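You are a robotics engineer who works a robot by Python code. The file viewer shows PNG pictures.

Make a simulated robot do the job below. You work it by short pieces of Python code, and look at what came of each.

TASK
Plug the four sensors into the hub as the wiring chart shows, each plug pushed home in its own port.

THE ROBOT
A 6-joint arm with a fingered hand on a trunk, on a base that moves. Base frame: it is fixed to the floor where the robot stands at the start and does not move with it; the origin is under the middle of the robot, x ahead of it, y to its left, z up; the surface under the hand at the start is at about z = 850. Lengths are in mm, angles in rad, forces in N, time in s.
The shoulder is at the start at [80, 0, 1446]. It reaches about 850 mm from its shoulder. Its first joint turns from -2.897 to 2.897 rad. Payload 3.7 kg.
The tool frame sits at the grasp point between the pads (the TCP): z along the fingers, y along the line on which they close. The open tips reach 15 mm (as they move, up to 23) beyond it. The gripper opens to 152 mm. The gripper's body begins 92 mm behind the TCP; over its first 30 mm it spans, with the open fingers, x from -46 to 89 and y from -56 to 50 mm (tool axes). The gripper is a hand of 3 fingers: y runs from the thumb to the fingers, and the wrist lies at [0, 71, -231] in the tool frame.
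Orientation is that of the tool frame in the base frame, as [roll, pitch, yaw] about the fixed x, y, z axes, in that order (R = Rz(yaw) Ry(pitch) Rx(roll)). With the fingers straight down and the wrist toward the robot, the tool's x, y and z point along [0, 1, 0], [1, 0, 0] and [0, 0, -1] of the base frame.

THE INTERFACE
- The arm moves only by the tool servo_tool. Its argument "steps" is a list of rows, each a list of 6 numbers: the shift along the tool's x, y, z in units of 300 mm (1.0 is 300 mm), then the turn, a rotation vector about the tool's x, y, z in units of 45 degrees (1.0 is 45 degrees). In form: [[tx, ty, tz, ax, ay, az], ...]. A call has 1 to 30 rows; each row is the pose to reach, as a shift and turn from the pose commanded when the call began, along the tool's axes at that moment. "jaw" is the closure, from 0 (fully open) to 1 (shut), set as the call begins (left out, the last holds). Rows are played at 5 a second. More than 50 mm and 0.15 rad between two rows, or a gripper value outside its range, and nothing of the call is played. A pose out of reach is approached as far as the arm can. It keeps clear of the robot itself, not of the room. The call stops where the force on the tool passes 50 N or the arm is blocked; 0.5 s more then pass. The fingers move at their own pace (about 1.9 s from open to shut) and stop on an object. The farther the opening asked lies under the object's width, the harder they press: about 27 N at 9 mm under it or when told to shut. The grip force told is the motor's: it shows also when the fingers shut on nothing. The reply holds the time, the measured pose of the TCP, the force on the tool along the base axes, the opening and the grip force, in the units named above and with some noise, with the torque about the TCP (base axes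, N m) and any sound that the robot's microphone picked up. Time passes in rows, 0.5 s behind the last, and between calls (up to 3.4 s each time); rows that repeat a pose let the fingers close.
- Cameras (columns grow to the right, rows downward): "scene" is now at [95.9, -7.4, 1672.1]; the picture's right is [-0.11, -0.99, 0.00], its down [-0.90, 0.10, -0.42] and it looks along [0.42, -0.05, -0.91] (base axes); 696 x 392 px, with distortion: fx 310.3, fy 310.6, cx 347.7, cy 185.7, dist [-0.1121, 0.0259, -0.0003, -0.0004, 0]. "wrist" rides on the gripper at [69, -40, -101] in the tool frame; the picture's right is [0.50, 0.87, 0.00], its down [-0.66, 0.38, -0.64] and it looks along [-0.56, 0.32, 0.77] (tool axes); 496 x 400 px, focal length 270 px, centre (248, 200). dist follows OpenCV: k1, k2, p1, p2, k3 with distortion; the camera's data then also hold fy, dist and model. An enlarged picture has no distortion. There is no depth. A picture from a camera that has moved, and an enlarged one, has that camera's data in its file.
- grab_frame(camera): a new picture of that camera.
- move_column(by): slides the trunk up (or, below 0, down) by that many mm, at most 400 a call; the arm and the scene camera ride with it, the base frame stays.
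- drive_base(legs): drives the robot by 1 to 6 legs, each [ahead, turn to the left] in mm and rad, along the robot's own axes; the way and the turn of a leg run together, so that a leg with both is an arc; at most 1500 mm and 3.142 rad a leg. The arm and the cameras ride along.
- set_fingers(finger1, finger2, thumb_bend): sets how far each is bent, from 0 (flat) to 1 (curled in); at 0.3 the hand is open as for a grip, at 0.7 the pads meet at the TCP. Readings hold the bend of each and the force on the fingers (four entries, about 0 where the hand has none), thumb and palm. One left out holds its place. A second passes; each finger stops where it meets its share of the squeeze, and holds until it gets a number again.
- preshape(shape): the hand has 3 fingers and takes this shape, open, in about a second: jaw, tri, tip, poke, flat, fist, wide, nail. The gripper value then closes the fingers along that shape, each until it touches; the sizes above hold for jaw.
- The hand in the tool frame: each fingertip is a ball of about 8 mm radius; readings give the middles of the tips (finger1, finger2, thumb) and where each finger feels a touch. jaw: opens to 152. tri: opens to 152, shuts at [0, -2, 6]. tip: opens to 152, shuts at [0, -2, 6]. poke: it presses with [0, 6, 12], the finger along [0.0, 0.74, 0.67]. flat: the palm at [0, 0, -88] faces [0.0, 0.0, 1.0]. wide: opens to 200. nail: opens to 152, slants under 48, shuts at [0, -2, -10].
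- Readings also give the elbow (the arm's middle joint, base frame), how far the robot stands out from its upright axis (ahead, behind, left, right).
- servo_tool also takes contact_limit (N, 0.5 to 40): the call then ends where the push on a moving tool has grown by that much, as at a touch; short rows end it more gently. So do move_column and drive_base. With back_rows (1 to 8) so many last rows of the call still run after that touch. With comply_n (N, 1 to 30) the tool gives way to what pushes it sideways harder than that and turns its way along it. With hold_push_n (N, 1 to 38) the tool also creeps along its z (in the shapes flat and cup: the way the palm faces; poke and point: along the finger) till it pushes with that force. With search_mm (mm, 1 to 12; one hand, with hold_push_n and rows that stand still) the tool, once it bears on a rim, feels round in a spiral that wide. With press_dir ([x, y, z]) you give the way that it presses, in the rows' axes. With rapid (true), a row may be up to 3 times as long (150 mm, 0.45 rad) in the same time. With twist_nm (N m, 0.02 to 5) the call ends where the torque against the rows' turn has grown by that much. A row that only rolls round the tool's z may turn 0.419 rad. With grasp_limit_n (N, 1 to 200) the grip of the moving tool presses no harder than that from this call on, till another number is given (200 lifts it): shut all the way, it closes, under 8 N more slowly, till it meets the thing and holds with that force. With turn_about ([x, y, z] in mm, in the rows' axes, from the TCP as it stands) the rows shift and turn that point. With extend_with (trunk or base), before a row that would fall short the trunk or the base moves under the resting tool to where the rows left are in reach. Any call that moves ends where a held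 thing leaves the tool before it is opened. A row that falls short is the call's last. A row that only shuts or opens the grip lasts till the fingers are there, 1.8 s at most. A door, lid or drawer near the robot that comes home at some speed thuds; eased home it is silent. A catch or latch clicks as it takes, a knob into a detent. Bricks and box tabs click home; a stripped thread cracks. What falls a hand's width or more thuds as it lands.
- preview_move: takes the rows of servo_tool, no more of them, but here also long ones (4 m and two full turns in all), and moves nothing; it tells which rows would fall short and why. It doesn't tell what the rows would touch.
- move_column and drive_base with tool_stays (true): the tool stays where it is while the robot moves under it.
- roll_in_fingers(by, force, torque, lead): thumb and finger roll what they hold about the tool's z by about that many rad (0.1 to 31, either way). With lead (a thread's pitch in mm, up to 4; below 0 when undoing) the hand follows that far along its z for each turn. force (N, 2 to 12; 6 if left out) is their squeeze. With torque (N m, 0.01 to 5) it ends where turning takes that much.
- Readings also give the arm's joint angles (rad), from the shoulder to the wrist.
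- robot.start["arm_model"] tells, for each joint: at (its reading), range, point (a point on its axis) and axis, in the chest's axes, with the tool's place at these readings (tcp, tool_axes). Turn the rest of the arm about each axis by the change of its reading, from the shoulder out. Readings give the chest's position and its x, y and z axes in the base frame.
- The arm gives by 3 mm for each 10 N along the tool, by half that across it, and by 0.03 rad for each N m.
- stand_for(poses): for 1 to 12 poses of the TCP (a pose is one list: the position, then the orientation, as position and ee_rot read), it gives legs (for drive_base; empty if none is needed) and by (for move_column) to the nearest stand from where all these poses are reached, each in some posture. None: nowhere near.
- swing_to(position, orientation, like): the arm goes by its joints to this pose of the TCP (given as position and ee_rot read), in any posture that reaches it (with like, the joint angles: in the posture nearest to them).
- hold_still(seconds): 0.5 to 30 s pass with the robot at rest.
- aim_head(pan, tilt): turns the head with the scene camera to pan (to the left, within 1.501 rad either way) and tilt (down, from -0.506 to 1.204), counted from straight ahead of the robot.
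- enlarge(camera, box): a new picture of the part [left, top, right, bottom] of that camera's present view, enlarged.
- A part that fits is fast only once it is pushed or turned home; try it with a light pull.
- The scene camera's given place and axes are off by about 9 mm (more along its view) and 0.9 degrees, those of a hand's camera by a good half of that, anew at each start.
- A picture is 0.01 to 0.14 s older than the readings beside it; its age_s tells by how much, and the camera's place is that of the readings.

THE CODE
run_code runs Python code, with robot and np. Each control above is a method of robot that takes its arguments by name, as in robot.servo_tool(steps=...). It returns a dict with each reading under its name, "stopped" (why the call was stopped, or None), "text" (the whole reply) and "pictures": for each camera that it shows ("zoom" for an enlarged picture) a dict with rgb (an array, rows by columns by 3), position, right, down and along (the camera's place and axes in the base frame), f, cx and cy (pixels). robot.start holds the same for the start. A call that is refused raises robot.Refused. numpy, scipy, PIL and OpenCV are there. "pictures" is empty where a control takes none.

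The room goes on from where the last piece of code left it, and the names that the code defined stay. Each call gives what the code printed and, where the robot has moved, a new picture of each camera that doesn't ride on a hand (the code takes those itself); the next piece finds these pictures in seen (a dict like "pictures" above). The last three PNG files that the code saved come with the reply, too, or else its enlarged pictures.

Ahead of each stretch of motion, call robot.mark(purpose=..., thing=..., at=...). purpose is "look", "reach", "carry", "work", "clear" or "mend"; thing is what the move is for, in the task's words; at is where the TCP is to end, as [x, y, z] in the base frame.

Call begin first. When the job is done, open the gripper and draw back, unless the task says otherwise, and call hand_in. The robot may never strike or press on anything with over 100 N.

Request:
begin()

```text
The code runs in /workdir/runs/start0.
t: 0.0
position: [537.8, -29.3, 923.6]
ee_rot: [3.141, 0.001, 1.57]
ft_force: [-0.3, 0.1, 0.0]
torque: [0.0, -0.01, -0.02]
gripper_width: 151.7
finger_force: 0.1
shape: jaw
bend: [0.3, 0.3, 0.3]
finger forces: [0.1, 0.1, 0.0, 0.0, 0.0, 0.0]
fingertips: [[72.7, 42.6, 6.2], [-73.8, 43.0, 5.9], [0.2, -84.2, 6.8]]
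joint angles: [0.056, 0.876, 0.0, 0.436, -0.04, -2.011, -0.059]
elbow: [361.9, -15.6, 1256.6]
trunk travel left (down, up): [-806.0, 34.0]
robot x, y, heading: [0.3, 1.6, -0.002]
stands out: [660.0, 268.0, 304.0, 304.0]
chest position: [-0.3, 0.3, 1445.8]
chest axes: [[1.0, 0.0, 0.0], [0.0, 1.0, 0.0], [0.0, 0.0, 1.0]]
head pan, tilt: [-0.112, 1.133]
at 0 s; pictures: scene
```

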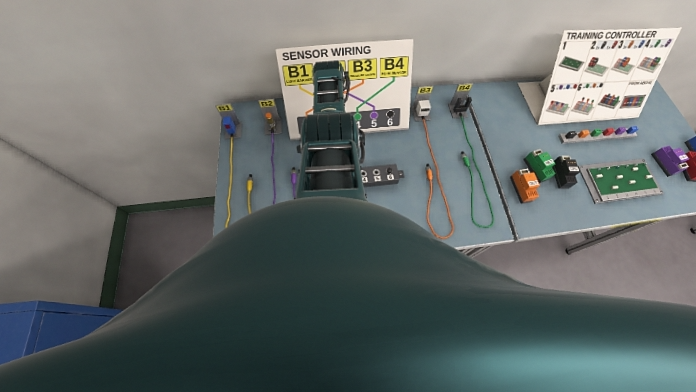

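```python
from PIL import Image
import json
def save(p,name):
    Image.fromarray(np.asarray(p['rgb']).astype(np.uint8)).save(name)
print(robot.start.keys())
print({k:v for k,v in robot.start['pictures']['scene'].items() if k!='rgb'})
print(robot.start['arm_model'])
r=robot.enlarge(camera='scene',box=[200,30,520,260]); save(r['pictures']['zoom'],'a.png'); print(r['text'])
print({k:v for k,v in r['pictures']['zoom'].items() if k!='rgb'})
r=robot.grab_frame(camera='wrist'); save(r['pictures']['wrist'],'b.png'); print(r['text'])
print({k:v for k,v in r['pictures']['wrist'].items() if k!='rgb'})
```

```text
dict_keys(['stopped', 'text', 't', 'position', 'ee_rot', 'ft_force', 'torque', 'gripper_width', 'finger_force', 'shape', 'bend', 'finger forces', 'fingertips', 'joint angles', 'elbow', 'trunk travel left (down, up)', 'robot x, y, heading', 'stands out', 'chest position', 'chest axes', 'head pan, tilt', 'pictures', 'arm_model'])
{'position': array([  95.9,   -7.4, 1672.1]), 'right': array([-0.1113, -0.9938,  0.    ]), 'down': array([-0.8998,  0.1007, -0.4245]), 'along': array([ 0.4219, -0.0472, -0.9054]), 'f': 310.3, 'cx': 347.7, 'cy': 185.7, 'fy': 310.6, 'dist': array([-0.1121,  0.0259, -0.0003, -0.0004,  0.    ]), 'model': 'radial', 'age_s': 0.045}
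{'at': [0.0555, 0.87581, 0.0, 0.43703, -0.03944, -2.0101, -0.05934], 'range': [[-2.86234, 2.86234], [-1.15192, 2.16421], [0.0, 0.0], [0.03491, 2.56563], [-2.86234, 2.86234], [-2.00713, 0.95993], [-3.00197, 3.00197]], 'point': [[79.9, 0.0, 98.3], [79.9, 0.0, 0.1], [158.5, -4.4, -65.5], [364.1, -15.8, -191.5], [436.0, -19.8, -246.8], [607.8, -29.3, -292.2], [562.9, -29.3, -345.8]], 'axis': [[0.0, 0.0, -1.0], [-0.0555, -0.9985, 0.0], [0.0, 0.0, 0.0], [-0.0555, -0.9985, 0.0], [0.9655, -0.0537, -0.255], [-0.0454, -0.9982, 0.0381], [-0.6428, 0.0, -0.7661]], 'slides': [False, False, False, False, False, False, False], 'tcp': [537.2, -29.3, -522.7], 'tool_axes': [[0.0, 1.0, 0.0], [1.0, 0.0, 0.0], [0.0, 0.0, -1.0]]}
1.60 times; it has an f, cx and cy of its own
{'position': array([  95.9,   -7.4, 1672.1]), 'right': array([-0.1113, -0.9938,  0.    ]), 'down': array([-0.8998,  0.1007, -0.4245]), 'along': array([ 0.4219, -0.0472, -0.9054]), 'f': 497.4, 'cx': 325.6, 'cy': 265.2, 'age_s': 0.045}
taken
{'position': array([ 497. ,   39.5, 1023.7]), 'right': array([ 8.654e-01,  5.010e-01, -1.000e-04]), 'down': array([ 0.3832, -0.6618,  0.6445]), 'along': array([ 0.3227, -0.5578, -0.7647]), 'f': 270.5, 'cx': 248.0, 'cy': 200.0, 'age_s': 0.036}
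at 0 s; pictures: a.png, b.png
```

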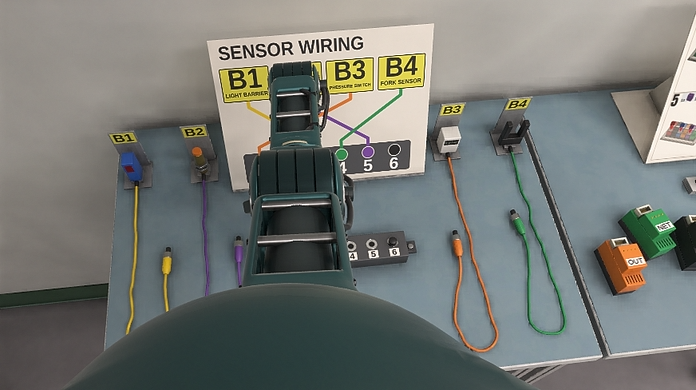

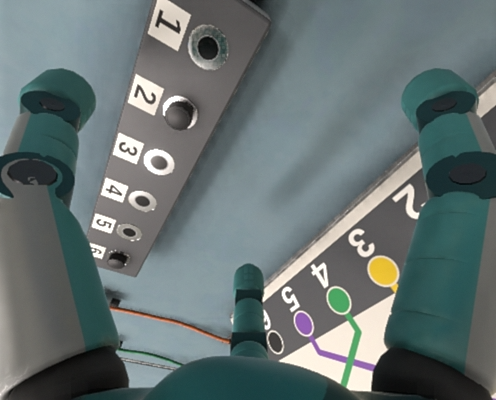

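```python
def zoom(cam,box,name):
    r=robot.enlarge(camera=cam,box=box); p=r['pictures']['zoom']; save(p,name); print(r['text'], p['rgb'].shape); return p
z1=zoom('scene',[270,35,420,140],'a.png')
z2=zoom('scene',[210,130,330,230],'b.png')
z3=zoom('scene',[390,130,510,250],'c.png')
```

```text
3.55 times; it has an f, cx and cy of its own (390, 696, 3)
3.80 times; it has an f, cx and cy of its own (390, 696, 3)
3.14 times; it has an f, cx and cy of its own (390, 696, 3)
at 0 s; pictures: a.png, b.png, c.png
```

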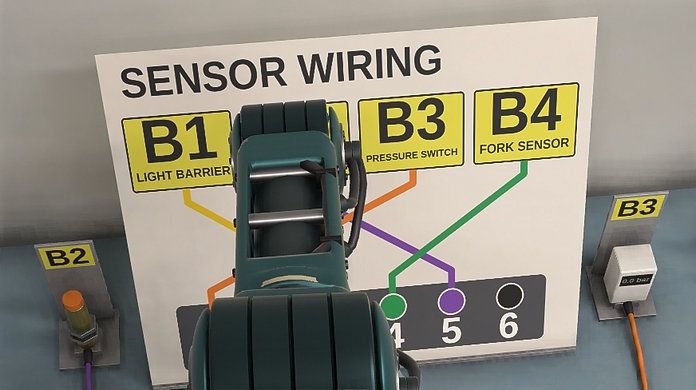

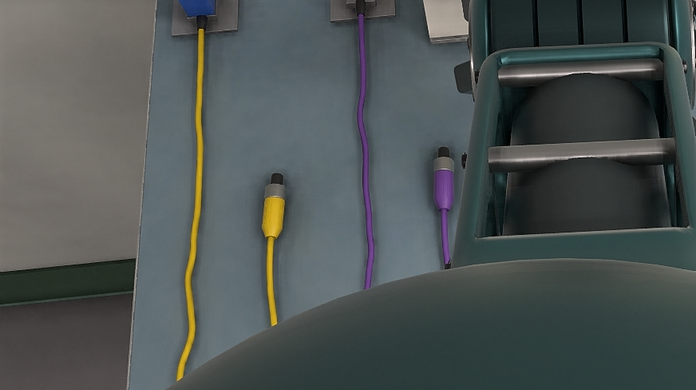

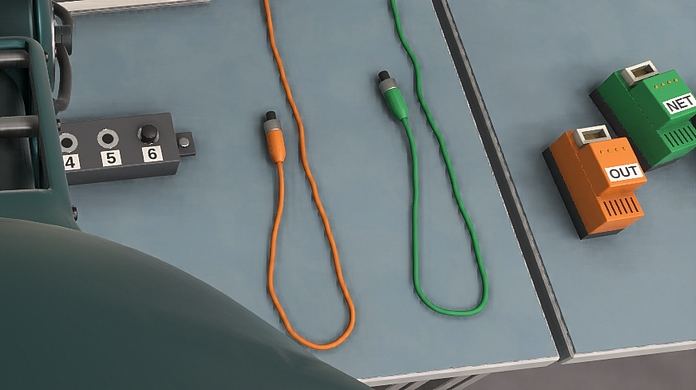

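```python
w1=zoom('wrist',[160,5,260,90],'a.png')
w2=zoom('wrist',[90,130,200,270],'b.png')
w3=zoom('wrist',[260,170,440,400],'c.png')
```

```text
4.71 times; it has an f, cx and cy of its own (400, 496, 3)
2.86 times; it has an f, cx and cy of its own (400, 496, 3)
1.74 times; it has an f, cx and cy of its own (400, 496, 3)
at 0 s; pictures: a.png, b.png, c.png
```

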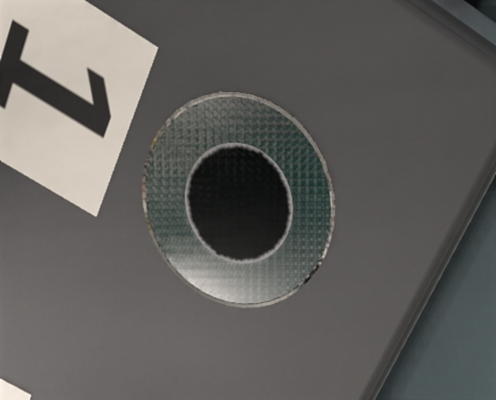

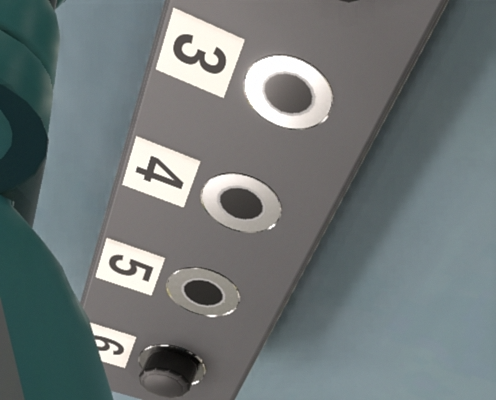

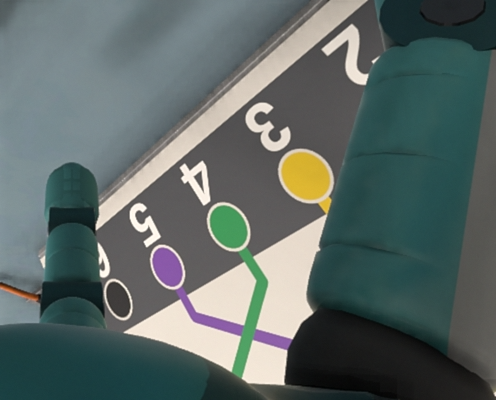

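```python
s1=zoom('scene',[222,165,278,205],'a.png')
s2=zoom('scene',[412,145,482,190],'b.png')
s3=zoom('scene',[350,155,415,195],'c.png')
```

```text
9.56 times; it has an f, cx and cy of its own (390, 696, 3)
8.46 times; it has an f, cx and cy of its own (390, 696, 3)
9.67 times; it has an f, cx and cy of its own (390, 696, 3)
at 0 s; pictures: a.png, b.png, c.png
```

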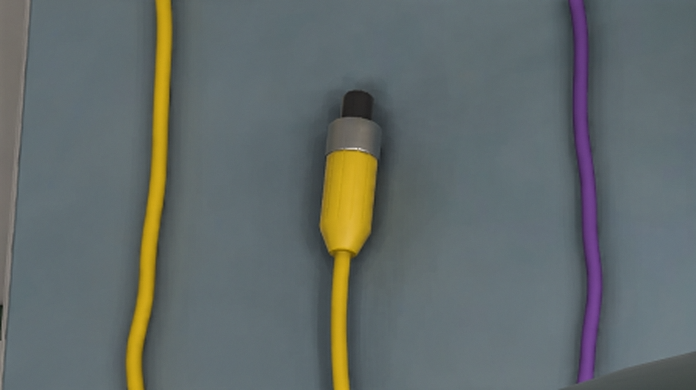

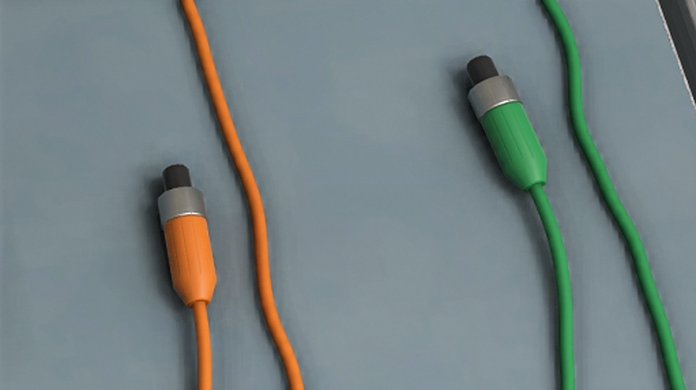

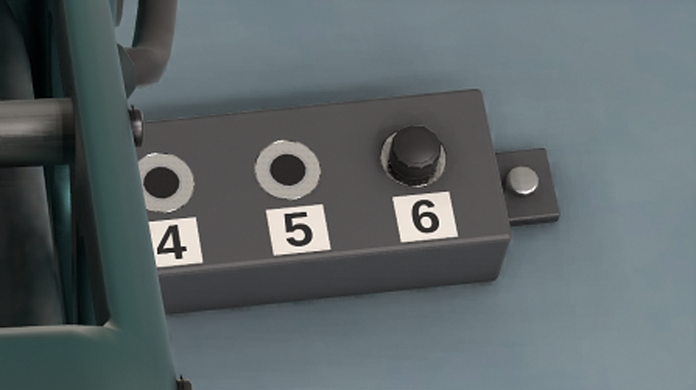

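```python
np.set_printoptions(precision=3,suppress=True,linewidth=160)
def ray(p,u,v):
    d=p['along']+p['right']*(u-p['cx'])/p['f']+p['down']*(v-p['cy'])/p['f']
    return np.array(p['position'],float), d/np.linalg.norm(d)
def onz(p,u,v,z):
    o,d=ray(p,u,v); return o+d*(z-o[2])/d[2]
def tri(*rs):
    A=np.zeros((3,3));b=np.zeros(3)
    for o,d in rs:
        M=np.eye(3)-np.outer(d,d);A+=M;b+=M@o
    x=np.linalg.solve(A,b)
    return x,[np.linalg.norm(np.cross(x-o,d)) for o,d in rs]
def proj(p,X):
    q=np.asarray(X,float)-p['position']; z=q@p['along']
    return np.array([p['cx']+p['f']*(q@p['right'])/z,p['cy']+p['f']*(q@p['down'])/z])
print('4',tri(ray(s3,161,182),ray(w2,241,203)))
print('5',tri(ray(s3,287,169),ray(w2,203,292)))
for z in (875,880,885,890):
    print(z,'wrist',onz(w1,239,202,z),onz(w2,288,92,z),onz(w2,241,203,z),onz(w2,203,292,z),'scene',onz(s3,161,182,z),onz(s3,287,169,z))
print('hub front top/bottom', onz(s3,510,236,885), onz(s3,497,280,850))
for n,p,a,b,w in (('y',s1,(359,92),(342,254),((325,160),(378,165))),('o',s2,(176,166),(201,303),((164,225),(208,220))),('g',s2,(479,58),(537,187),((482,120),(524,103))),('p',z2,(444,148),(444,209),((434,175),(454,175)))):
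    A=onz(p,*a,859);B=onz(p,*b,859)
    print(n,A,B,np.linalg.norm(A-B),np.degrees(np.arctan2(*(A-B)[[1,0]])),np.linalg.norm(onz(p,*w[0],859)-onz(p,*w[1],859)))
print('yellow parts',[onz(s1,*q,859) for q in [(359,95),(356,122),(352,155),(346,228),(342,254)]], np.linalg.norm(onz(s1,343,105,859)-onz(s1,373,108,859)))
print('sensors',onz(z2,202,25,862),onz(z2,361,12,862))
print('chart base',onz(z1,580,358,850),onz(z1,150,388,850))
print('table front',onz(z3,556,358,850),onz(z3,360,380,850))
```

```text
4 (array([494.745, -96.929, 886.23 ]), [np.float64(0.148385692037256), np.float64(0.14838569203728044)])
5 (array([ 495.209, -134.505,  884.472]), [np.float64(0.6937281658461698), np.float64(0.6937281658460935)])
875 wrist [494.315   5.231 875.   ] [494.297 -70.132 875.   ] [ 494.439 -107.93   875.   ] [ 494.503 -145.626  875.   ] scene [500.594 -98.286 875.   ] [ 500.736 -136.357  875.   ]
880 wrist [494.405   6.384 880.   ] [494.388 -66.446 880.   ] [ 494.525 -102.972  880.   ] [ 494.587 -139.402  880.   ] scene [498.055 -97.715 880.   ] [ 498.197 -135.548  880.   ]
885 wrist [494.495   7.536 885.   ] [494.479 -62.759 885.   ] [494.611 -98.015 885.   ] [ 494.671 -133.177  885.   ] scene [495.517 -97.145 885.   ] [ 495.657 -134.739  885.   ]
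890 wrist [494.585   8.688 890.   ] [494.57  -59.073 890.   ] [494.697 -93.058 890.   ] [ 494.755 -126.952  890.   ] scene [492.978 -96.575 890.   ] [ 493.118 -133.93   890.   ]
hub front top/bottom [ 466.536 -196.248  885.   ] [ 468.775 -198.021  850.   ]
y [543.782 232.663 859.   ] [489.202 236.538 859.   ] 54.71730830924828 -4.061099981149906 16.46334511067059
o [ 520.092 -298.028  859.   ] [ 466.091 -294.666  859.   ] 54.105336632306056 -3.562915541260764 15.763106867353418
g [ 551.654 -416.653  859.   ] [ 497.619 -422.679  859.   ] 54.37058438926746 6.363441917436771 17.62296936083893
p [551.827 103.684 859.   ] [498.821 105.673 859.   ] 53.04317366459429 -2.1494630030247537 15.483902637481147
yellow parts [array([542.735, 232.64 , 859.   ]), array([533.456, 233.35 , 859.   ]), array([522.235, 234.311, 859.   ]), array([497.732, 235.548, 859.   ]), array([489.202, 236.538, 859.   ])] 9.41784497348029
sensors [687.178 296.437 862.   ] [685.55  166.589 862.   ]
chart base [ 647.992 -270.393  850.   ] [658.91  114.859 850.   ]
table front [ 259.932 -491.46   850.   ] [ 260.064 -319.103  850.   ]
at 0 s; pictures: none, as the robot has not moved
```

```python
from scipy.spatial.transform import Rotation as Rot
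import cv2
def Rm(e): return Rot.from_euler('xyz',e).as_matrix()
S=robot.start
R0=Rm(S['ee_rot']);P0=np.array(S['position'])
wp=robot.grab_frame(camera='wrist')['pictures']['wrist']
camT=R0.T@(wp['position']-P0); print(camT, R0.T@wp['right'],R0.T@wp['down'],R0.T@wp['along'])
for t in S['fingertips']: print(proj(wp,P0+R0@np.array(t)))
a=zoom('wrist',[0,50,200,250],'a.png')
b=zoom('wrist',[200,250,300,380],'b.png')
c=zoom('wrist',[330,50,496,250],'c.png')
for p in (a,b,c):
    for t in S['fingertips']: print(proj(p,P0+R0@np.array(t)),end=' ')
    print(p['f'])
```

```text
[  68.667  -40.795 -100.193] [0.502 0.865 0.   ] [-0.662  0.384 -0.644] [-0.557  0.323  0.765]
[437.093 100.286]
[249.472 283.985]
[64.586 97.429]
2.00 times; it has an f, cx and cy of its own (400, 496, 3)
3.08 times; it has an f, cx and cy of its own (400, 496, 3)
2.00 times; it has an f, cx and cy of its own (400, 496, 3)
[874.256 100.535] [498.944 468.001] [129.103  94.82 ] 541.1
[ 823.69  -460.646] [246.329 104.644] [-322.615 -469.439] 832.4
[378.256 100.535] [  2.944 468.001] [-366.897   94.82 ] 541.1
at 0 s; pictures: a.png, b.png, c.png
```

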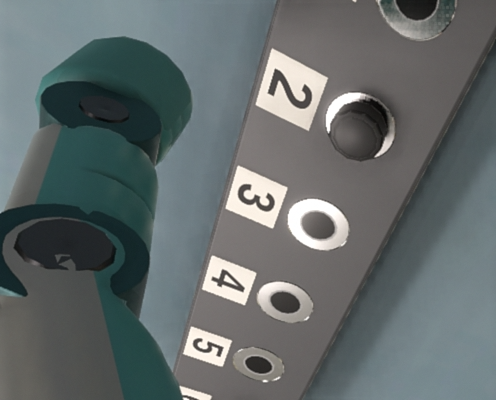

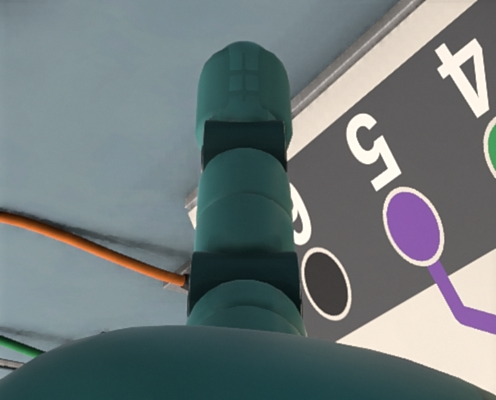

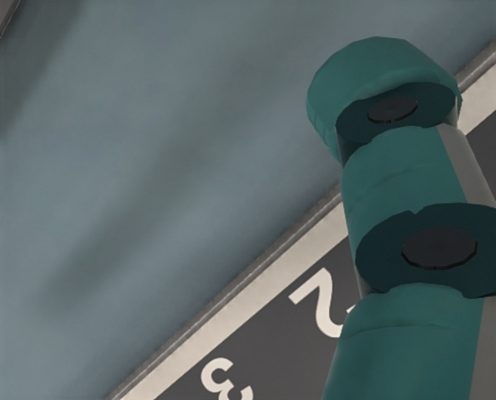

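```python
def toolray(p,u,v,R,P):
    o,d=ray(p,u,v); return R.T@(o-P),R.T@d
def onplane(o,d,n,c):
    n=np.array(n,float); return o+d*(c-o@n)/(d@n)
for nm,uv in (('DIP',(105,107)),('PIP',(67,243)),('PIP in',(150,260)),('DIP in',(160,130))):
    print(nm,onplane(*toolray(a,*uv,R0,P0),[1,0,0],10))
for nm,uv in (('tipend',(125,38)),('tip in',(191,100)),('tip out',(38,95))):
    print(nm,onplane(*toolray(a,*uv,R0,P0),[1,0,0],0))
print('base',onplane(*toolray(wp,70,385,R0,P0),[1,0,0],0))
AM=S['arm_model']
q0=np.array(AM['at']);PT=np.array(AM['point']);AX=np.array(AM['axis']);RNG=np.array(AM['range'])
tcp0=np.array(AM['tcp']);Rt0=np.array(AM['tool_axes']).T
def fk(q,chest=(0,0,1445.8),yaw=0):
    R=np.eye(3);t=np.zeros(3);pts=[]
    for i in range(7):
        pts.append(R@PT[i]+t)
        if i==2: continue
        Ri=Rot.from_rotvec(AX[i]/np.linalg.norm(AX[i])*(q[i]-q0[i])).as_matrix()
        t=t+R@(PT[i]-Ri@PT[i]);R=R@Ri
    C=Rot.from_euler('z',yaw).as_matrix();c=np.array(chest)
    return C@(R@tcp0+t)+c,C@R@Rt0,[C@p+c for p in pts]
from scipy.optimize import least_squares
idx=[0,1,3,4,5,6]
def ik(P,R,qs,chest=(0,0,1445.8),yaw=0):
    def f(x):
        q=np.zeros(7);q[idx]=x;p,r,_=fk(q,chest,yaw)
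        return np.r_[p-P,200*Rot.from_matrix(r@R.T).as_rotvec()]
    x0=np.clip(np.array(qs)[idx],RNG[idx,0]+1e-4,RNG[idx,1]-1e-4)
    s=least_squares(f,x0,bounds=(RNG[idx,0],RNG[idx,1]))
    q=np.zeros(7);q[idx]=s.x
    return q,np.linalg.norm(s.fun)
def ikall(P,R,chest=(0,0,1445.8),yaw=0):
    out=[]
    for j4 in (-2.3,-1,0,1,2.3):
        for j5 in (-1.2,0.5):
            for j6 in (-2,0,2):
                q,e=ik(P,R,[0,0.8,0,0.8,j4,j5,j6],chest,yaw)
                if e<1 and not any(np.abs(q-o).max()<0.05 for o in out): out.append(q)
    return out
print(fk(q0))
```

```text
DIP [ 10.    -78.528 -14.748]
PIP [ 10.    -67.555 -44.948]
PIP in [ 10.    -59.12  -42.635]
DIP in [ 10.    -70.571 -14.22 ]
tipend [  0.    -94.813  27.283]
tip in [  0.    -76.219  15.627]
tip out [  0.    -92.96   -5.337]
base [  0.    -39.966 -83.525]
(array([537.2, -29.3, 923.1]), array([[ 0.,  1.,  0.],
       [ 1.,  0.,  0.],
       [ 0.,  0., -1.]]), [array([  79.9,    0. , 1544.1]), array([  79.9,    0. , 1445.9]), array([ 158.5,   -4.4, 1380.3]), array([ 364.1,  -15.8, 1254.3]), array([ 436. ,  -19.8, 1199. ]), array([ 607.8,  -29.3, 1153.6]), array([ 562.9,  -29.3, 1100. ])])
at 0 s; pictures: none, as the robot has not moved
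```

```python
def Rz(a): return Rot.from_euler('z',a,degrees=True).as_matrix()
def Ry(a): return Rot.from_euler('y',a,degrees=True).as_matrix()
def Rpick(yaw,beta=45):
    b=np.radians(beta)
    return Rz(yaw)@np.array([[0,-1,0],[-np.cos(b),0,-np.sin(b)],[np.sin(b),0,-np.cos(b)]]).T
def Rins(yaw,beta=45): return Rz(yaw)@Ry(90)@Rpick(0,beta)
plugs={'o':((482,-296,862),-3.6),'g':((514,-421,862),6.4),'p':((515,105,862),-2.1),'y':((506,235,862),-4.1)}
ports={1:(494.5,7.5),3:(494.5,-62.8),4:(494.6,-98),5:(494.7,-133.2)}
for h in (1446,1300,1200):
    print('chest',h)
    for k,(P,yw) in plugs.items():
        print(k,[np.round(np.degrees(q[idx])).tolist() for q in ikall(np.array(P),Rpick(yw),(0,0,h))])
    for k,yw in ((1,45),(4,45),(5,-45),(3,45)):
        print(k,yw,[np.round(np.degrees(q[idx])).tolist() for q in ikall(np.r_[ports[k],910],Rins(yw),(0,0,h))])
# chart: bottom right corner & top right, top left
for nm,uv in (('TR',(597,17)),('TL',(96,54)),('BR',(580,348)),('BL',(150,385))):
    print(nm,[onz(z1,*uv,z) for z in (855,1000,1050,1100)])
print('chart dots', tri(ray(z1,451,300),ray(w3,168,267)), tri(ray(z1,393,305),ray(w3,228,227)),tri(ray(z1,451,269),ray(w3,195,319)))
```

```text
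chest 1446
o [[56.0, 15.0, 47.0, -76.0, 55.0, -120.0], [56.0, 15.0, 47.0, 104.0, -55.0, 60.0]]
g []
p [[-27.0, -3.0, 71.0, -116.0, -33.0, -57.0], [-27.0, -3.0, 71.0, 64.0, 33.0, 123.0]]
y [[-50.0, 13.0, 52.0, -103.0, -55.0, -62.0], [-49.0, 13.0, 52.0, 77.0, 55.0, 118.0]]
1 45 [[-10.0, 42.0, 35.0, -3.0, -81.0, 146.0]]
4 45 [[2.0, 39.0, 40.0, -4.0, -83.0, 133.0]]
5 -45 []
3 45 [[-2.0, 39.0, 40.0, -3.0, -83.0, 137.0]]
chest 1300
o [[56.0, 7.0, 93.0, -103.0, 54.0, -74.0], [56.0, 7.0, 93.0, 77.0, -54.0, 106.0]]
g [[63.0, 41.0, 38.0, 89.0, -69.0, 79.0]]
p [[-27.0, -8.0, 110.0, -62.0, -33.0, -120.0], [-27.0, -8.0, 110.0, 118.0, 33.0, 60.0]]
y [[-49.0, 5.0, 95.0, -77.0, -56.0, -106.0]]
1 45 []
4 45 []
5 -45 [[23.0, 48.0, 56.0, 2.0, -108.0, -158.0]]
3 45 []
chest 1200
o [[56.0, 11.0, 110.0, 64.0, -62.0, 129.0]]
g [[63.0, 37.0, 66.0, 80.0, -72.0, 106.0]]
p [[-27.0, -4.0, 128.0, -41.0, -48.0, -147.0], [-27.0, -4.0, 128.0, 139.0, 48.0, 33.0]]
y [[-49.0, 9.0, 113.0, -64.0, -63.0, -129.0]]
1 45 []
4 45 []
5 -45 []
3 45 []
TR [array([1071.633, -372.361,  855.   ]), array([ 898.483, -307.596, 1000.   ]), array([ 838.776, -285.263, 1050.   ]), array([ 779.068, -262.931, 1100.   ])]
TL [array([1075.497,  156.899,  855.   ]), array([ 901.661,  127.743, 1000.   ]), array([ 841.717,  117.689, 1050.   ]), array([ 781.774,  107.636, 1100.   ])]
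BR [array([ 655.272, -270.917,  855.   ]), array([ 556.008, -224.154, 1000.   ]), array([ 521.779, -208.029, 1050.   ]), array([ 487.55 , -191.904, 1100.   ])]
BL [array([658.639, 114.016, 855.   ]), array([ 558.777,   92.47 , 1000.   ]), array([ 524.342,   85.04 , 1050.   ]), array([ 489.907,   77.61 , 1100.   ])]
chart dots (array([ 677.495, -155.728,  903.769]), [np.float64(5.248156664975497), np.float64(5.248156664975391)]) (array([ 677.082, -106.086,  904.222]), [np.float64(5.791221348245999), np.float64(5.791221348246149)]) (array([ 691.566, -156.506,  927.458]), [np.float64(5.421561873296565), np.float64(5.421561873296433)])
at 0 s; pictures: none, as the robot has not moved
```

```python
for h in (1446,1400,1360,1340,1320,1300):
    print('chest',h)
    for k,seed in (('o',[56,15,47,104,-55,60]),('g',[63,41,38,89,-69,79]),('p',[-27,-3,71,64,33,123]),('y',[-49,13,52,77,50,118])):
        P,yw=plugs[k]; s=np.zeros(7); s[idx]=np.radians(seed)
        q,e=ik(np.array(P),Rpick(yw),s,(0,0,h)); print('  ',k,np.round(np.degrees(q[idx])),round(e,1))
    for k,yw in ((1,45),(5,45),(5,-45)):
      for z in (910,980):
        s=np.zeros(7); s[idx]=np.radians([0,40,40,0,-90,np.sign(yw)*140])
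        q,e=ik(np.r_[ports[k],z],Rins(yw),s,(0,0,h)); print('  ',k,yw,z,np.round(np.degrees(q[idx])),round(e,1))
```

```text
chest 1446
   o [ 56.  15.  47. 104. -55.  60.] 0.0
   g [ 60.  40.  13. 100. -58.  50.] 57.0
   p [-27.  -3.  71.  64.  33. 123.] 0.0
   y [-49.  13.  52.  77.  55. 118.] 0.5
   1 45 910 [-10.  42.  35.  -3. -81. 146.] 0.0
   1 45 980 [ -10.   38.   58.   -3. -100.  145.] 0.0
   5 45 910 [  6.  40.  38.  -4. -82. 130.] 0.0
   5 45 980 [   6.   37.   60.   -4. -100.  128.] 0.0
   5 -45 910 [  23.   53.   14.    2.  -68. -159.] 13.4
   5 -45 980 [  23.   49.   37.    2.  -90. -158.] 0.0
chest 1400
   o [ 56.  10.  66.  94. -52.  77.] 0.0
   g [ 62.  43.  13.  98. -63.  54.] 33.8
   p [-27.  -6.  86.  81.  29. 103.] 0.0
   y [-50.   8.  69.  87.  53. 102.] 0.0
   1 45 910 [-10.  39.  52.  -3. -95. 145.] 0.0
   1 45 980 [ -10.   39.   67.   -3. -110.  144.] 0.0
   5 45 910 [  6.  37.  54.  -4. -95. 129.] 0.0
   5 45 980 [   6.   38.   69.   -4. -110.  128.] 0.0
   5 -45 910 [  23.   53.   21.    2.  -80. -159.] 0.0
   5 -45 980 [  23.   47.   50.    2. -102. -158.] 0.0
chest 1360
   o [ 56.   8.  78.  87. -52.  89.] 0.0
   g [ 63.  46.  13.  96. -66.  58.] 15.4
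   p [-27.  -8.  96.  97.  29.  84.] 0.0
   y [-50.   6.  81.  94.  53.  90.] 0.0
   1 45 910 [ -10.   38.   62.   -3. -104.  144.] 0.0
   1 45 980 [ -10.   41.   70.   -4. -115.  144.] 8.1
   5 45 910 [   6.   37.   64.   -4. -104.  128.] 0.0
   5 45 980 [   6.   40.   72.   -5. -115.  128.] 7.4
   5 -45 910 [  23.   48.   42.    2.  -95. -158.] 0.0
   5 -45 980 [  23.   48.   57.    2. -110. -158.] 0.0
chest 1340
   o [ 56.   7.  84.  83. -53.  95.] 0.0
   g [ 63.  48.  13.  96. -68.  61.] 6.8
   p [-27.  -8. 101. 105.  30.  76.] 0.0
   y [-50.   5.  86.  97.  54.  85.] 0.0
   1 45 910 [ -10.   38.   65.   -3. -108.  144.] 0.0
   1 45 980 [ -10.   44.   66.   -4. -115.  145.] 20.8
   5 45 910 [   6.   37.   67.   -4. -108.  128.] 0.0
   5 45 980 [   6.   43.   70.   -6. -115.  128.] 20.0
   5 -45 910 [  23.   47.   48.    2. -100. -158.] 0.0
   5 -45 980 [  23.   49.   60.    2. -114. -158.] 0.0
chest 1320
   o [ 56.   7.  88.  80. -53. 100.] 0.0
   g [ 63.  45.  23.  93. -69.  68.] 0.0
   p [-27.  -8. 105. 112.  31.  67.] 0.0
   y [-50.   5.  91. 100.  55.  79.] 0.0
   1 45 910 [ -10.   39.   69.   -3. -112.  144.] 0.0
   1 45 980 [ -10.   48.   62.   -5. -115.  145.] 32.7
   5 45 910 [   6.   38.   70.   -4. -112.  127.] 0.0
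   5 45 980 [   6.   46.   66.   -7. -115.  129.] 31.9
   5 -45 910 [  23.   47.   52.    2. -104. -158.] 0.0
   5 -45 980 [  23.   51.   59.    2. -115. -158.] 6.2
chest 1300
   o [ 56.   7.  93.  77. -54. 106.] 0.0
   g [ 63.  41.  38.  89. -69.  79.] 0.0
   p [-27.  -8. 110. 118.  33.  60.] 0.0
   y [-49.   5.  95. 103.  55.  74.] 1.2
   1 45 910 [ -10.   40.   71.   -3. -115.  144.] 1.5
   1 45 980 [ -10.   52.   56.   -5. -115.  146.] 43.4
   5 45 910 [   6.   39.   73.   -4. -115.  127.] 0.9
   5 45 980 [   6.   50.   61.   -7. -115.  130.] 43.0
   5 -45 910 [  23.   48.   56.    2. -108. -158.] 0.0
   5 -45 980 [  23.   55.   54.    2. -115. -158.] 16.1
at 0 s; pictures: none, as the robot has not moved
```

```python
from scipy.spatial.transform import Slerp
from scipy.interpolate import CubicSpline, PchipInterpolator
class St: pass
st=St(); st.P=P0.copy(); st.R=R0.copy(); st.r=S; st.log=[]
def chest(): return np.array(st.r['chest position'])
def qnow(): return np.array(st.r['joint angles'])
def meas(r=None):
    r=r or st.r; return np.array(r['position'],float),Rm(r['ee_rot'])
def rows_for(poses):
    return [np.r_[st.R.T@(P-st.P)/300, Rot.from_matrix(st.R.T@R).as_rotvec()/(np.pi/4)].tolist() for P,R in poses]
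def unwrap_rows(rows):
    out=[];prev=np.zeros(3)
    for r in rows:
        v=np.array(r[3:])*np.pi/4;n=np.linalg.norm(v)
        if n>1e-6:
            alt=v*(n-2*np.pi)/n
            if np.linalg.norm(alt-prev)<np.linalg.norm(v-prev): v=alt
        prev=v;out.append(list(r[:3])+list(v/(np.pi/4)))
    return out
def show(r):
    for k in ('t','stopped','position','ee_rot','ft_force','torque','gripper_width','finger_force','bend','finger forces','fingertips'):
        print(k,r.get(k),end=' | ')
    print('q',np.round(np.degrees(np.array(r['joint angles'])[idx])),'chest',r['chest position'])
    extra=[k for k in r if k not in S]
    for k in extra: print('  ',k,r[k])
def go(poses,**kw):
    r=robot.servo_tool(steps=unwrap_rows(rows_for(poses)),**kw)
    st.r=r; st.log.append(r)
    if r['stopped'] or 'hold_push_n' in kw or 'comply_n' in kw: st.P,st.R=meas(r)
    else: st.P,st.R=np.array(poses[-1][0],float),poses[-1][1]
    show(r); return r
def steps_ok(poses):
    P,R=st.P,st.R;m=[0,0]
    for p,r in poses:
        m[0]=max(m[0],np.linalg.norm(p-P));m[1]=max(m[1],Rot.from_matrix(R.T@r).magnitude());P,R=p,r
    return m
def resample(fun,dl=40,da=0.135,nmin=2,ease=True):
    s=np.linspace(0,1,300);ps=[fun(x) for x in s]
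    d=np.array([0]+[max(np.linalg.norm(ps[i+1][0]-ps[i][0])/dl,Rot.from_matrix(ps[i][1].T@ps[i+1][1]).magnitude()/da) for i in range(299)]).cumsum()
    w=np.ones(max(nmin,int(np.ceil(d[-1]))))
    if ease and len(w)>2: w=np.r_[0.5,w[1:],0.6,0.3]
    u=np.cumsum(w)/w.sum()*d[-1]
    return [fun(float(np.interp(x,d,s))) for x in u]
def line(P,R=None,dl=20,da=0.1,ease=False):
    R=st.R if R is None else R; P=np.array(P,float)
    sl=Slerp([0,1],Rot.from_matrix([st.R,R]));A=st.P.copy()
    n=max(1,int(np.ceil(max(np.linalg.norm(P-A)/dl,Rot.from_matrix(st.R.T@R).magnitude()/da))))
    return [(A+(P-A)*s,sl(s).as_matrix()) for s in np.arange(1,n+1)/n]
def bez(pts):
    pts=[np.array(p,float) for p in pts]
    def f(s):
        q=pts
        while len(q)>1: q=[a*(1-s)+b*s for a,b in zip(q,q[1:])]
        return q[0]
    return f
def hand_spheres(rr=25):
    s=[]
    for az in (30,150,270):
        c,sn=np.cos(np.radians(az)),np.sin(np.radians(az))
        for r_,z,rad in ((rr,10,8),(rr+12,-8,10),(max(45,rr*.8),-40,13),(35,-85,15)): s.append((r_*c,r_*sn,z,rad))
    s+=[(69,-40,-101,25),(0,0,-115,55),(0,25,-175,50),(0,71,-231,60)]
    return np.array(s,float)
def clear(P,R,sp):
    X=P+sp[:,:3]@R.T;rad=sp[:,3]
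    def box(lo,hi): return (np.linalg.norm(np.maximum(0,np.maximum(np.array(lo)-X,X-np.array(hi))),axis=1)-rad).min()
    n=np.array([-235,0,140.]);n/=np.linalg.norm(n)
    return np.round([box((260,-2000,0),(900,400,850)),box((467,-198,850),(522,36,897)),((X-np.array([655,0,850]))@n-rad).min(),box((660,-470,850),(730,330,940))])
def check(poses,sp=None,ch=None,every=2):
    q=qnow();sp=hand_spheres() if sp is None else sp;ch=chest() if ch is None else ch
    print(len(poses),'rows',steps_ok(poses))
    for i,(P,R) in enumerate(poses):
        q,e=ik(P,R,q,ch)
        if i%every==0 or i==len(poses)-1 or e>1: print(i,np.round(P),np.round(np.degrees(q[idx])),round(e,1),clear(P,R,sp))
    return q
def jointpath(qa,qb,Pfun,Ra,Rb,ch):
    Ea=Rot.from_matrix(Ra@fk(qa,ch)[1].T).as_rotvec();Eb=Rot.from_matrix(Rb@fk(qb,ch)[1].T).as_rotvec()
    return lambda s:(Pfun(s),Rot.from_rotvec(Ea*(1-s)+Eb*s).as_matrix()@fk(qa+(qb-qa)*s,ch)[1])
def Q(d):
    s=np.zeros(7);s[idx]=np.radians(d);return s
Pg=np.array([478,-296,925.]);Rg=Rpick(-3.6)
qb,e=ik(Pg,Rg,Q([56,15,47,104,-55,60]),chest());print(e)
f=jointpath(qnow(),qb,bez([st.P,st.P+[-5,-15,70],Pg+[-10,60,70],Pg]),st.R,Rg,chest())
path=resample(f);check(path)
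print(robot.preview_move(steps=unwrap_rows(rows_for(path)))['text'])
```

```text
1.683701283963943e-12
27 rows [np.float64(13.762152558383367), 0.13016573735526452]
0 [537. -31. 928.] [   4.   51.   25.    0. -115.   -1.] 5.7 [ 60.  13. 116.  90.]
1 [536. -35. 937.] [   6.   51.   26.    5. -115.    3.] 17.1 [ 67.  20. 120.  91.]
2 [534. -41. 945.] [   8.   50.   28.    9. -115.    8.] 27.8 [ 74.  27. 124.  92.]
3 [532. -48. 951.] [  10.   49.   31.   14. -115.   13.] 37.5 [ 80.  33. 128.  94.]
4 [529. -56. 957.] [  13.   43.   41.   18. -115.   19.] 45.6 [ 85.  38. 133.  97.]
5 [526. -66. 962.] [  15.   25.   76.   24. -115.   29.] 42.6 [ 90.  43. 137. 101.]
6 [522. -77. 966.] [  17.   22.   82.   29. -115.   35.] 35.9 [ 94.  47. 142. 105.]
7 [519. -88. 970.] [  20.   20.   86.   32. -115.   41.] 27.8 [ 98.  51. 147. 110.]
8 [ 515. -100.  972.] [  23.   19.   89.   36. -115.   46.] 18.8 [100.  53. 151. 114.]
9 [ 512. -112.  974.] [  26.   19.   91.   39. -115.   50.] 9.0 [101.  54. 156. 119.]
10 [ 508. -125.  976.] [  29.   18.   92.   43. -115.   54.] 0.0 [102.  55. 161. 123.]
12 [ 501. -151.  977.] [  34.   16.   95.   48. -108.   62.] 0.0 [100.  53. 170. 133.]
14 [ 494. -178.  975.] [  40.   13.   95.   53. -100.   68.] 0.0 [ 97.  50. 177. 142.]
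16 [ 488. -204.  971.] [ 44.  12.  94.  57. -92.  74.] 0.0 [ 92.  45. 182. 151.]
18 [ 483. -229.  965.] [ 49.  10.  91.  62. -84.  78.] 0.0 [ 85.  45. 181. 151.]
20 [ 479. -252.  956.] [ 52.   9.  88.  68. -75.  82.] 0.0 [ 77.  49. 179. 151.]
22 [ 477. -272.  945.] [ 55.   9.  82.  75. -66.  84.] 0.0 [ 67.  53. 175. 150.]
24 [ 477. -290.  932.] [ 56.   8.  76.  85. -57.  84.] 0.0 [ 56.  56. 170. 150.]
26 [ 478. -296.  925.] [ 57.   9.  72.  91. -53.  82.] 0.0 [ 51.  58. 167. 149.]
would fall short: row 1, 2, 3, 4, 5, 6, 7, 8, 9, 10, 11, 12, 13, 14, 15, 16, 17, 18, 19, 20, 21, 22, 23 (row 1: joint 5 at its end (1 is at the shoulder); short by 5.0 mm and 0.052 rad; another posture of the arm reaches the last pose; with extend_with the robot looks for a place from which the rows are in reach)
fingertips at the last pose, as now bent (base frame): [[448.0, -367.0, 890.0], [457.0, -222.0, 890.0], [541.0, -300.0, 979.0]]
at 0 s; pictures: scene
```

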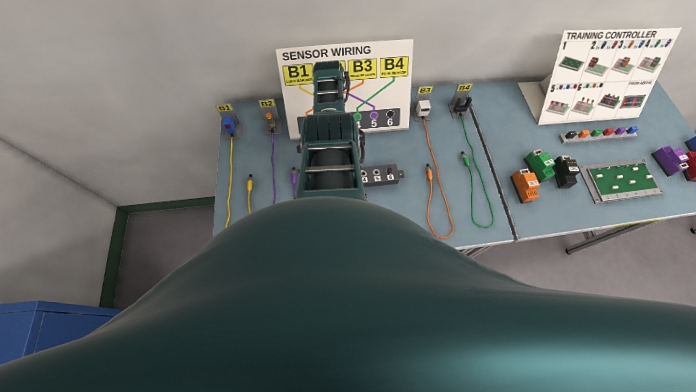

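```python
def softpath(qa,qb,Pfun,Ra,Rb,ch,qmid=None,n=21,wp_=1/15.,marg=0.05):
    ss=np.linspace(0,1,n);qs=[]
    qf=bez([qa,qb]) if qmid is None else bez([qa]+list(qmid)+[qb])
    Pa,Pb=Pfun(0),Pfun(1)
    ea=Pa-fk(qa,ch)[0];eb=Pb-fk(qb,ch)[0]
    for s in ss:
        ql=qf(s)
        m=marg*min(1,s*8,(1-s)*8)
        lo=np.minimum(RNG[idx,0]+m,ql[idx]-1e-6);hi=np.maximum(RNG[idx,1]-m,ql[idx]+1e-6)
        def g(x):
            q=np.zeros(7);q[idx]=x
            return np.r_[(fk(q,ch)[0]+ea*(1-s)+eb*s-Pfun(s))*wp_,(x-ql[idx])*np.array([4,4,4,8,8,8])]
        q=np.zeros(7);q[idx]=least_squares(g,ql[idx],bounds=(lo,hi)).x;qs.append(q)
    cs=CubicSpline(ss,np.array(qs))
    Ea=Rot.from_matrix(Ra@fk(qa,ch)[1].T).as_rotvec();Eb=Rot.from_matrix(Rb@fk(qb,ch)[1].T).as_rotvec()
    def f(s):
        p,r,_=fk(cs(s),ch)
        return p+ea*(1-s)+eb*s,Rot.from_rotvec(Ea*(1-s)+Eb*s).as_matrix()@r
    return f
qa=qnow()
qm=qa+(qb-qa)*np.array([.25,.25,0,.3,.2,.45,.2])
f=softpath(qa,qb,bez([st.P,st.P+[0,-15,60],Pg+[-10,60,60],Pg]),st.R,Rg,chest(),qmid=[qm])
path=resample(f);check(path)
print(robot.preview_move(steps=unwrap_rows(rows_for(path)))['text'])
```

```text
34 rows [np.float64(38.45511613182386), 0.13207850792374154]
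0 [540. -34. 929.] [   5.   54.   19.    0. -113.   -1.] 0.0 [ 61.  14. 114.  86.]
2 [538. -61. 943.] [  11.   57.   14.    8. -113.    7.] 0.2 [ 73.  30. 119.  85.]
4 [530. -91. 951.] [  17.   59.    9.   16. -111.   15.] 0.0 [ 80.  33. 124.  88.]
6 [ 521. -116.  957.] [  22.   62.    3.   22. -109.   22.] 0.0 [ 86.  39. 133.  96.]
7 [ 507. -121.  972.] [  24.   63.    2.   25. -112.   26.] 2.3 [101.  54. 150. 111.]
8 [ 528. -136.  943.] [  25.   58.    9.   27. -107.   26.] 0.0 [ 71.  24. 120.  85.]
10 [ 556. -154.  903.] [ 27.  58.   2.  28. -87.  17.] 4.9 [31.  7. 80. 60.]
11 [ 560. -159.  897.] [ 28.  56.   2.  30. -82.  13.] 17.0 [25.  8. 74. 59.]
12 [ 558. -161.  899.] [ 29.  55.   2.  32. -78.   9.] 35.9 [26.  6. 79. 63.]
13 [ 550. -160.  912.] [ 31.  54.   2.  35. -77.   3.] 61.5 [36.  3. 95. 75.]
14 [ 535. -155.  933.] [ 35.  53.   2.  40. -79.  -6.] 93.2 [ 57.  14. 121.  91.]
15 [ 516. -149.  963.] [ 41.  51.   2.  47. -83. -22.] 127.7 [ 87.  40. 156. 118.]
16 [ 507. -155.  974.] [ 46.  48.   2.  54. -84. -29.] 136.9 [ 98.  51. 169. 131.]
17 [ 518. -173.  949.] [ 44.  49.   2.  52. -80. -15.] 111.7 [ 75.  28. 146. 112.]
18 [ 512. -185.  952.] [ 47.  48.   2.  58. -81. -17.] 113.1 [ 76.  30. 152. 120.]
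19 [ 507. -195.  955.] [ 50.  46.   2.  64. -82. -17.] 113.8 [ 78.  33. 157. 128.]
20 [ 504. -207.  952.] [ 51.  45.   2.  68. -82. -14.] 108.6 [ 73.  33. 157. 132.]
21 [ 500. -218.  951.] [ 53.  44.   2.  72. -83. -11.] 105.1 [ 71.  36. 159. 136.]
22 [ 497. -228.  950.] [ 54.  43.   2.  76. -83.  -7.] 101.1 [ 69.  39. 161. 138.]
23 [ 494. -238.  948.] [ 56.  43.   2.  80. -83.  -3.] 96.5 [ 66.  41. 162. 139.]
24 [ 491. -247.  946.] [ 57.  42.   2.  83. -83.   1.] 91.7 [ 64.  43. 164. 140.]
25 [ 489. -255.  944.] [ 58.  42.   2.  87. -83.   6.] 86.9 [ 61.  46. 165. 141.]
26 [ 486. -263.  942.] [ 58.  41.   2.  91. -83.  11.] 81.9 [ 59.  48. 165. 143.]
27 [ 484. -270.  939.] [ 59.  41.   2.  94. -82.  16.] 76.9 [ 57.  50. 166. 144.]
28 [ 483. -277.  937.] [ 60.  40.   2.  98. -81.  21.] 71.9 [ 56.  52. 167. 145.]
29 [ 481. -283.  934.] [ 60.  40.   2. 101. -80.  26.] 67.0 [ 54.  54. 167. 146.]
30 [ 480. -288.  931.] [ 61.  39.   2. 105. -79.  31.] 62.2 [ 53.  55. 167. 147.]
31 [ 479. -292.  928.] [ 61.  39.   2. 108. -78.  36.] 57.6 [ 52.  57. 167. 148.]
32 [ 478. -295.  926.] [ 61.  39.   2. 111. -77.  39.] 54.9 [ 51.  58. 167. 149.]
33 [ 478. -296.  925.] [ 61.  38.   2. 112. -76.  40.] 53.6 [ 51.  58. 167. 149.]
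Traceback (most recent call last):
  File "code11", line 25, in <module>
    print(robot.preview_move(steps=unwrap_rows(rows_for(path)))['text'])
          ~~~~~~~~~~~~~~~~~~^^^^^^^^^^^^^^^^^^^^^^^^^^^^^^^^^^^
Refused: the rows must be a list of 1 to 30 entries
at 0 s; pictures: none, as the robot has not moved
```

```python
def optpath(qa,qb,Pfun,Ra,Rb,ch,nc=3,wq=60.,j3min=24,init=None):
    ss=np.linspace(0,1,17)[1:-1]
    Pa,Pb=Pfun(0),Pfun(1);ea=Pa-fk(qa,ch)[0];eb=Pb-fk(qb,ch)[0]
    lin=np.array([qa+(qb-qa)*(i+1)/(nc+1) for i in range(nc)])[:,idx]
    lo=RNG[idx,0]+0.08;hi=RNG[idx,1]-0.08;lo[2]=np.radians(j3min)
    def mk(x):
        C=np.zeros((nc,7));C[:,idx]=x.reshape(nc,6);return bez([qa]+list(C)+[qb])
    def g(x):
        b=mk(x);res=[fk(b(s),ch)[0]+ea*(1-s)+eb*s-Pfun(s) for s in ss]
        return np.r_[np.ravel(res),wq*(x-lin.ravel())]
    L=np.tile(lo,nc);H=np.tile(hi,nc)
    x=least_squares(g,np.clip(lin.ravel() if init is None else init,L+1e-3,H-1e-3),bounds=(L,H)).x;b=mk(x)
    Ea=Rot.from_matrix(Ra@fk(qa,ch)[1].T).as_rotvec();Eb=Rot.from_matrix(Rb@fk(qb,ch)[1].T).as_rotvec()
    def f(s):
        p,r,_=fk(b(s),ch)
        return p+ea*(1-s)+eb*s,Rot.from_rotvec(Ea*(1-s)+Eb*s).as_matrix()@r
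    return f
f=optpath(qa,qb,bez([st.P,st.P+[0,-25,50],Pg+[-10,60,55],Pg]),st.R,Rg,chest())
path=resample(f,da=0.14);check(path)
print(robot.preview_move(steps=unwrap_rows(rows_for(path)))['text'])
```

```text
26 rows [np.float64(18.57353301370383), 0.13440146414228085]
0 [539. -31. 924.] [   4.   51.   24.    0. -115.   -1.] 0.0 [ 56.   9. 112.  86.]
2 [544. -37. 926.] [   8.   51.   24.   11. -114.   10.] 0.0 [ 56.  11. 106.  75.]
4 [545. -47. 929.] [  12.   50.   25.   21. -113.   21.] 0.0 [ 58.  15. 102.  69.]
6 [543. -60. 933.] [  17.   50.   26.   31. -112.   31.] 0.0 [ 61.  17. 103.  69.]
8 [539. -76. 938.] [  22.   48.   28.   40. -111.   40.] 0.0 [ 64.  18. 107.  73.]
10 [533. -98. 944.] [  28.   46.   30.   50. -111.   49.] 0.0 [ 69.  22. 116.  82.]
12 [ 524. -125.  949.] [  35.   43.   34.   59. -109.   58.] 0.0 [ 74.  27. 129.  96.]
14 [ 512. -157.  954.] [  42.   38.   39.   68. -107.   65.] 0.0 [ 78.  31. 144. 115.]
16 [ 499. -191.  955.] [  49.   33.   46.   75. -102.   72.] 0.0 [ 80.  33. 158. 136.]
18 [ 488. -224.  953.] [ 55.  27.  53.  81. -95.  76.] 0.0 [ 78.  33. 170. 147.]
20 [ 482. -253.  948.] [ 59.  20.  61.  86. -84.  79.] 0.0 [ 73.  42. 176. 149.]
22 [ 481. -278.  939.] [ 59.  14.  67.  89. -70.  81.] 0.0 [ 64.  53. 172. 147.]
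24 [ 479. -294.  928.] [ 57.   9.  72.  90. -56.  82.] 0.0 [ 54.  58. 167. 148.]
25 [ 478. -296.  925.] [ 57.   9.  72.  91. -53.  82.] 0.0 [ 51.  58. 167. 149.]
every row is in reach
fingertips at the last pose, as now bent (base frame): [[448.0, -367.0, 890.0], [457.0, -222.0, 890.0], [541.0, -300.0, 979.0]]
at 0 s; pictures: scene
```

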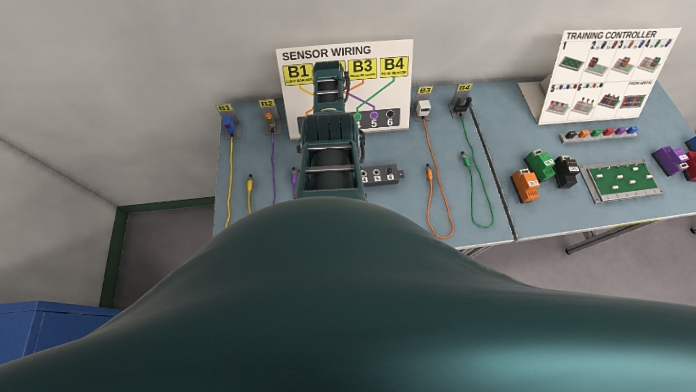

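```python
f=optpath(qa,qb,bez([st.P,st.P+[0,-10,75],Pg+[-10,60,55],Pg]),st.R,Rg,chest(),wq=35)
path=resample(f,da=0.14);check(path,every=3)
pv=robot.preview_move(steps=unwrap_rows(rows_for(path)))['text'];print(pv)
assert 'every row is in reach' in pv
robot.mark(purpose='reach',thing='orange plug of sensor B3',at=[478,-296,862])
r=go(path,jaw=0.78)
def snap(cam='wrist',name=None,box=None):
    p=(robot.grab_frame(camera=cam)['pictures'][cam] if box is None else robot.enlarge(camera=cam,box=box)['pictures']['zoom'])
    p=dict(p);p['P'],p['R']=meas();p['tips']=np.array(st.r['fingertips'])
    if name: save(p,name)
    return p
o1=snap('wrist','a.png')
o1z=snap('wrist','b.png',[150,100,350,260])
o1s=snap('scene','c.png',[380,110,500,240])
```

```text
27 rows [np.float64(20.301986600506535), 0.13444449889155852]
0 [540. -30. 925.] [   4.   51.   24.    0. -115.    0.] 0.0 [ 56.   9. 112.  85.]
3 [546. -37. 932.] [   8.   52.   24.   14. -113.   20.] 0.0 [ 63.  17. 103.  70.]
6 [543. -49. 941.] [  13.   52.   24.   28. -112.   38.] 0.0 [ 72.  27. 105.  68.]
9 [534. -67. 953.] [  20.   51.   25.   42. -111.   54.] 0.0 [ 82.  36. 116.  78.]
12 [522. -97. 966.] [  29.   48.   28.   55. -110.   68.] 0.0 [ 92.  48. 134.  96.]
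15 [ 507. -146.  971.] [  41.   42.   35.   68. -107.   78.] 0.0 [ 95.  48. 155. 123.]
18 [ 490. -203.  964.] [ 52.  33.  46.  79. -99.  83.] 0.0 [ 88.  45. 172. 148.]
21 [ 481. -251.  950.] [ 59.  22.  58.  86. -84.  84.] 0.0 [ 75.  43. 177. 150.]
24 [ 480. -288.  932.] [ 58.  11.  70.  90. -61.  83.] 0.0 [ 58.  56. 169. 148.]
26 [ 478. -296.  925.] [ 57.   9.  72.  91. -53.  82.] 0.0 [ 51.  58. 167. 149.]
every row is in reach
fingertips at the last pose, as now bent (base frame): [[448.0, -367.0, 890.0], [457.0, -222.0, 890.0], [541.0, -300.0, 979.0]]
t 5.9 | stopped None | position [478.4, -294.6, 923.6] | ee_rot [-2.36, 0.006, -1.634] | ft_force [0.3, 0.1, 0.5] | torque [0.0, -0.02, 0.01] | gripper_width 35.0 | finger_force 0.0 | bend [0.61, 0.61, 0.61] | finger forces [0.0, 0.1, 0.1, 0.0, 0.0, 0.1] | fingertips [[21.9, 12.2, 5.9], [-22.1, 11.6, 6.2], [0.3, -25.4, 6.2]] | q [ 57.   8.  73.  90. -53.  83.] chest [-0.4, 0.3, 1445.8]
   joints allow a turn about the tool's z of [0.698, -5.061]
at 6 s; pictures: scene, a.png, b.png, c.png
```

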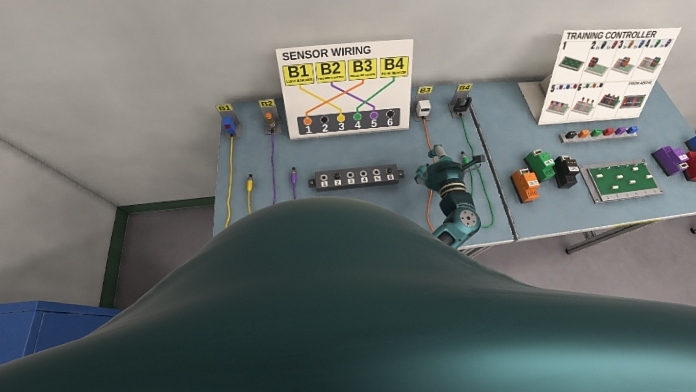

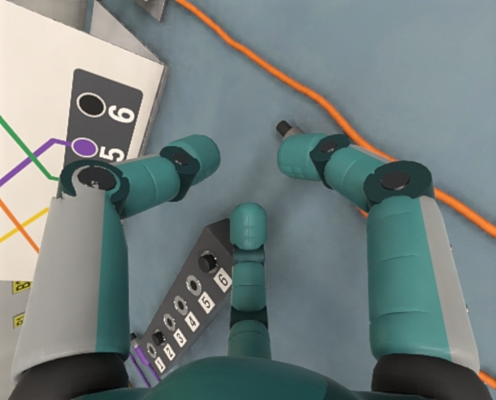

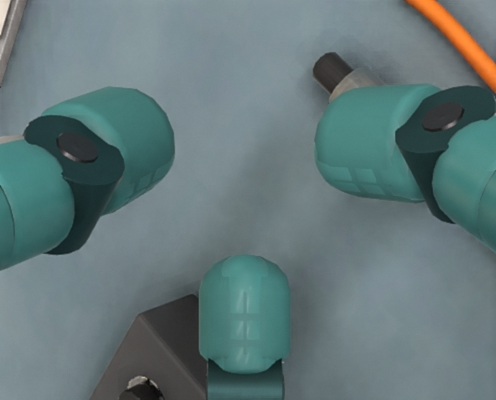

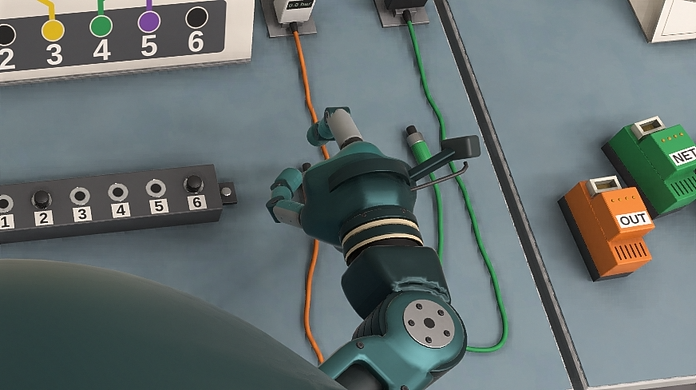

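```python
ch1=snap('scene','a.png',[272,35,422,142])
hub1=snap('scene','b.png',[300,150,410,205])
o1t=snap('wrist','c.png',[40,110,240,240])
P,R=meas()
for p in (o1,o1z,o1t):
    print([proj(p,P+R@t) for t in o1['tips']])
print('DIP',onplane(*toolray(o1z,77,147,R,P),[1,0,0],10))
print('PIP',onplane(*toolray(o1,96,178,R,P),[1,0,0],11))
print('base',onplane(*toolray(o1,75,375,R,P),[1,0,0],0))
print('plug tip',onz(o1z,322,60,858),onz(o1z,322,60,855))
```

```text
[array([292.776, 163.279]), array([244.817, 221.104]), array([199.4  , 162.664])]
[array([354.055, 158.525]), array([235.107, 301.942]), array([122.462, 156.999])]
[array([626.855, 170.925]), array([507.907, 314.342]), array([395.262, 169.399])]
DIP [ 10.    -34.556 -11.586]
PIP [ 11.    -54.369 -39.597]
base [  0.    -38.71  -82.452]
plug tip [ 516.415 -309.362  858.   ] [ 517.972 -308.397  855.   ]
at 6 s; pictures: a.png, b.png, c.png
```

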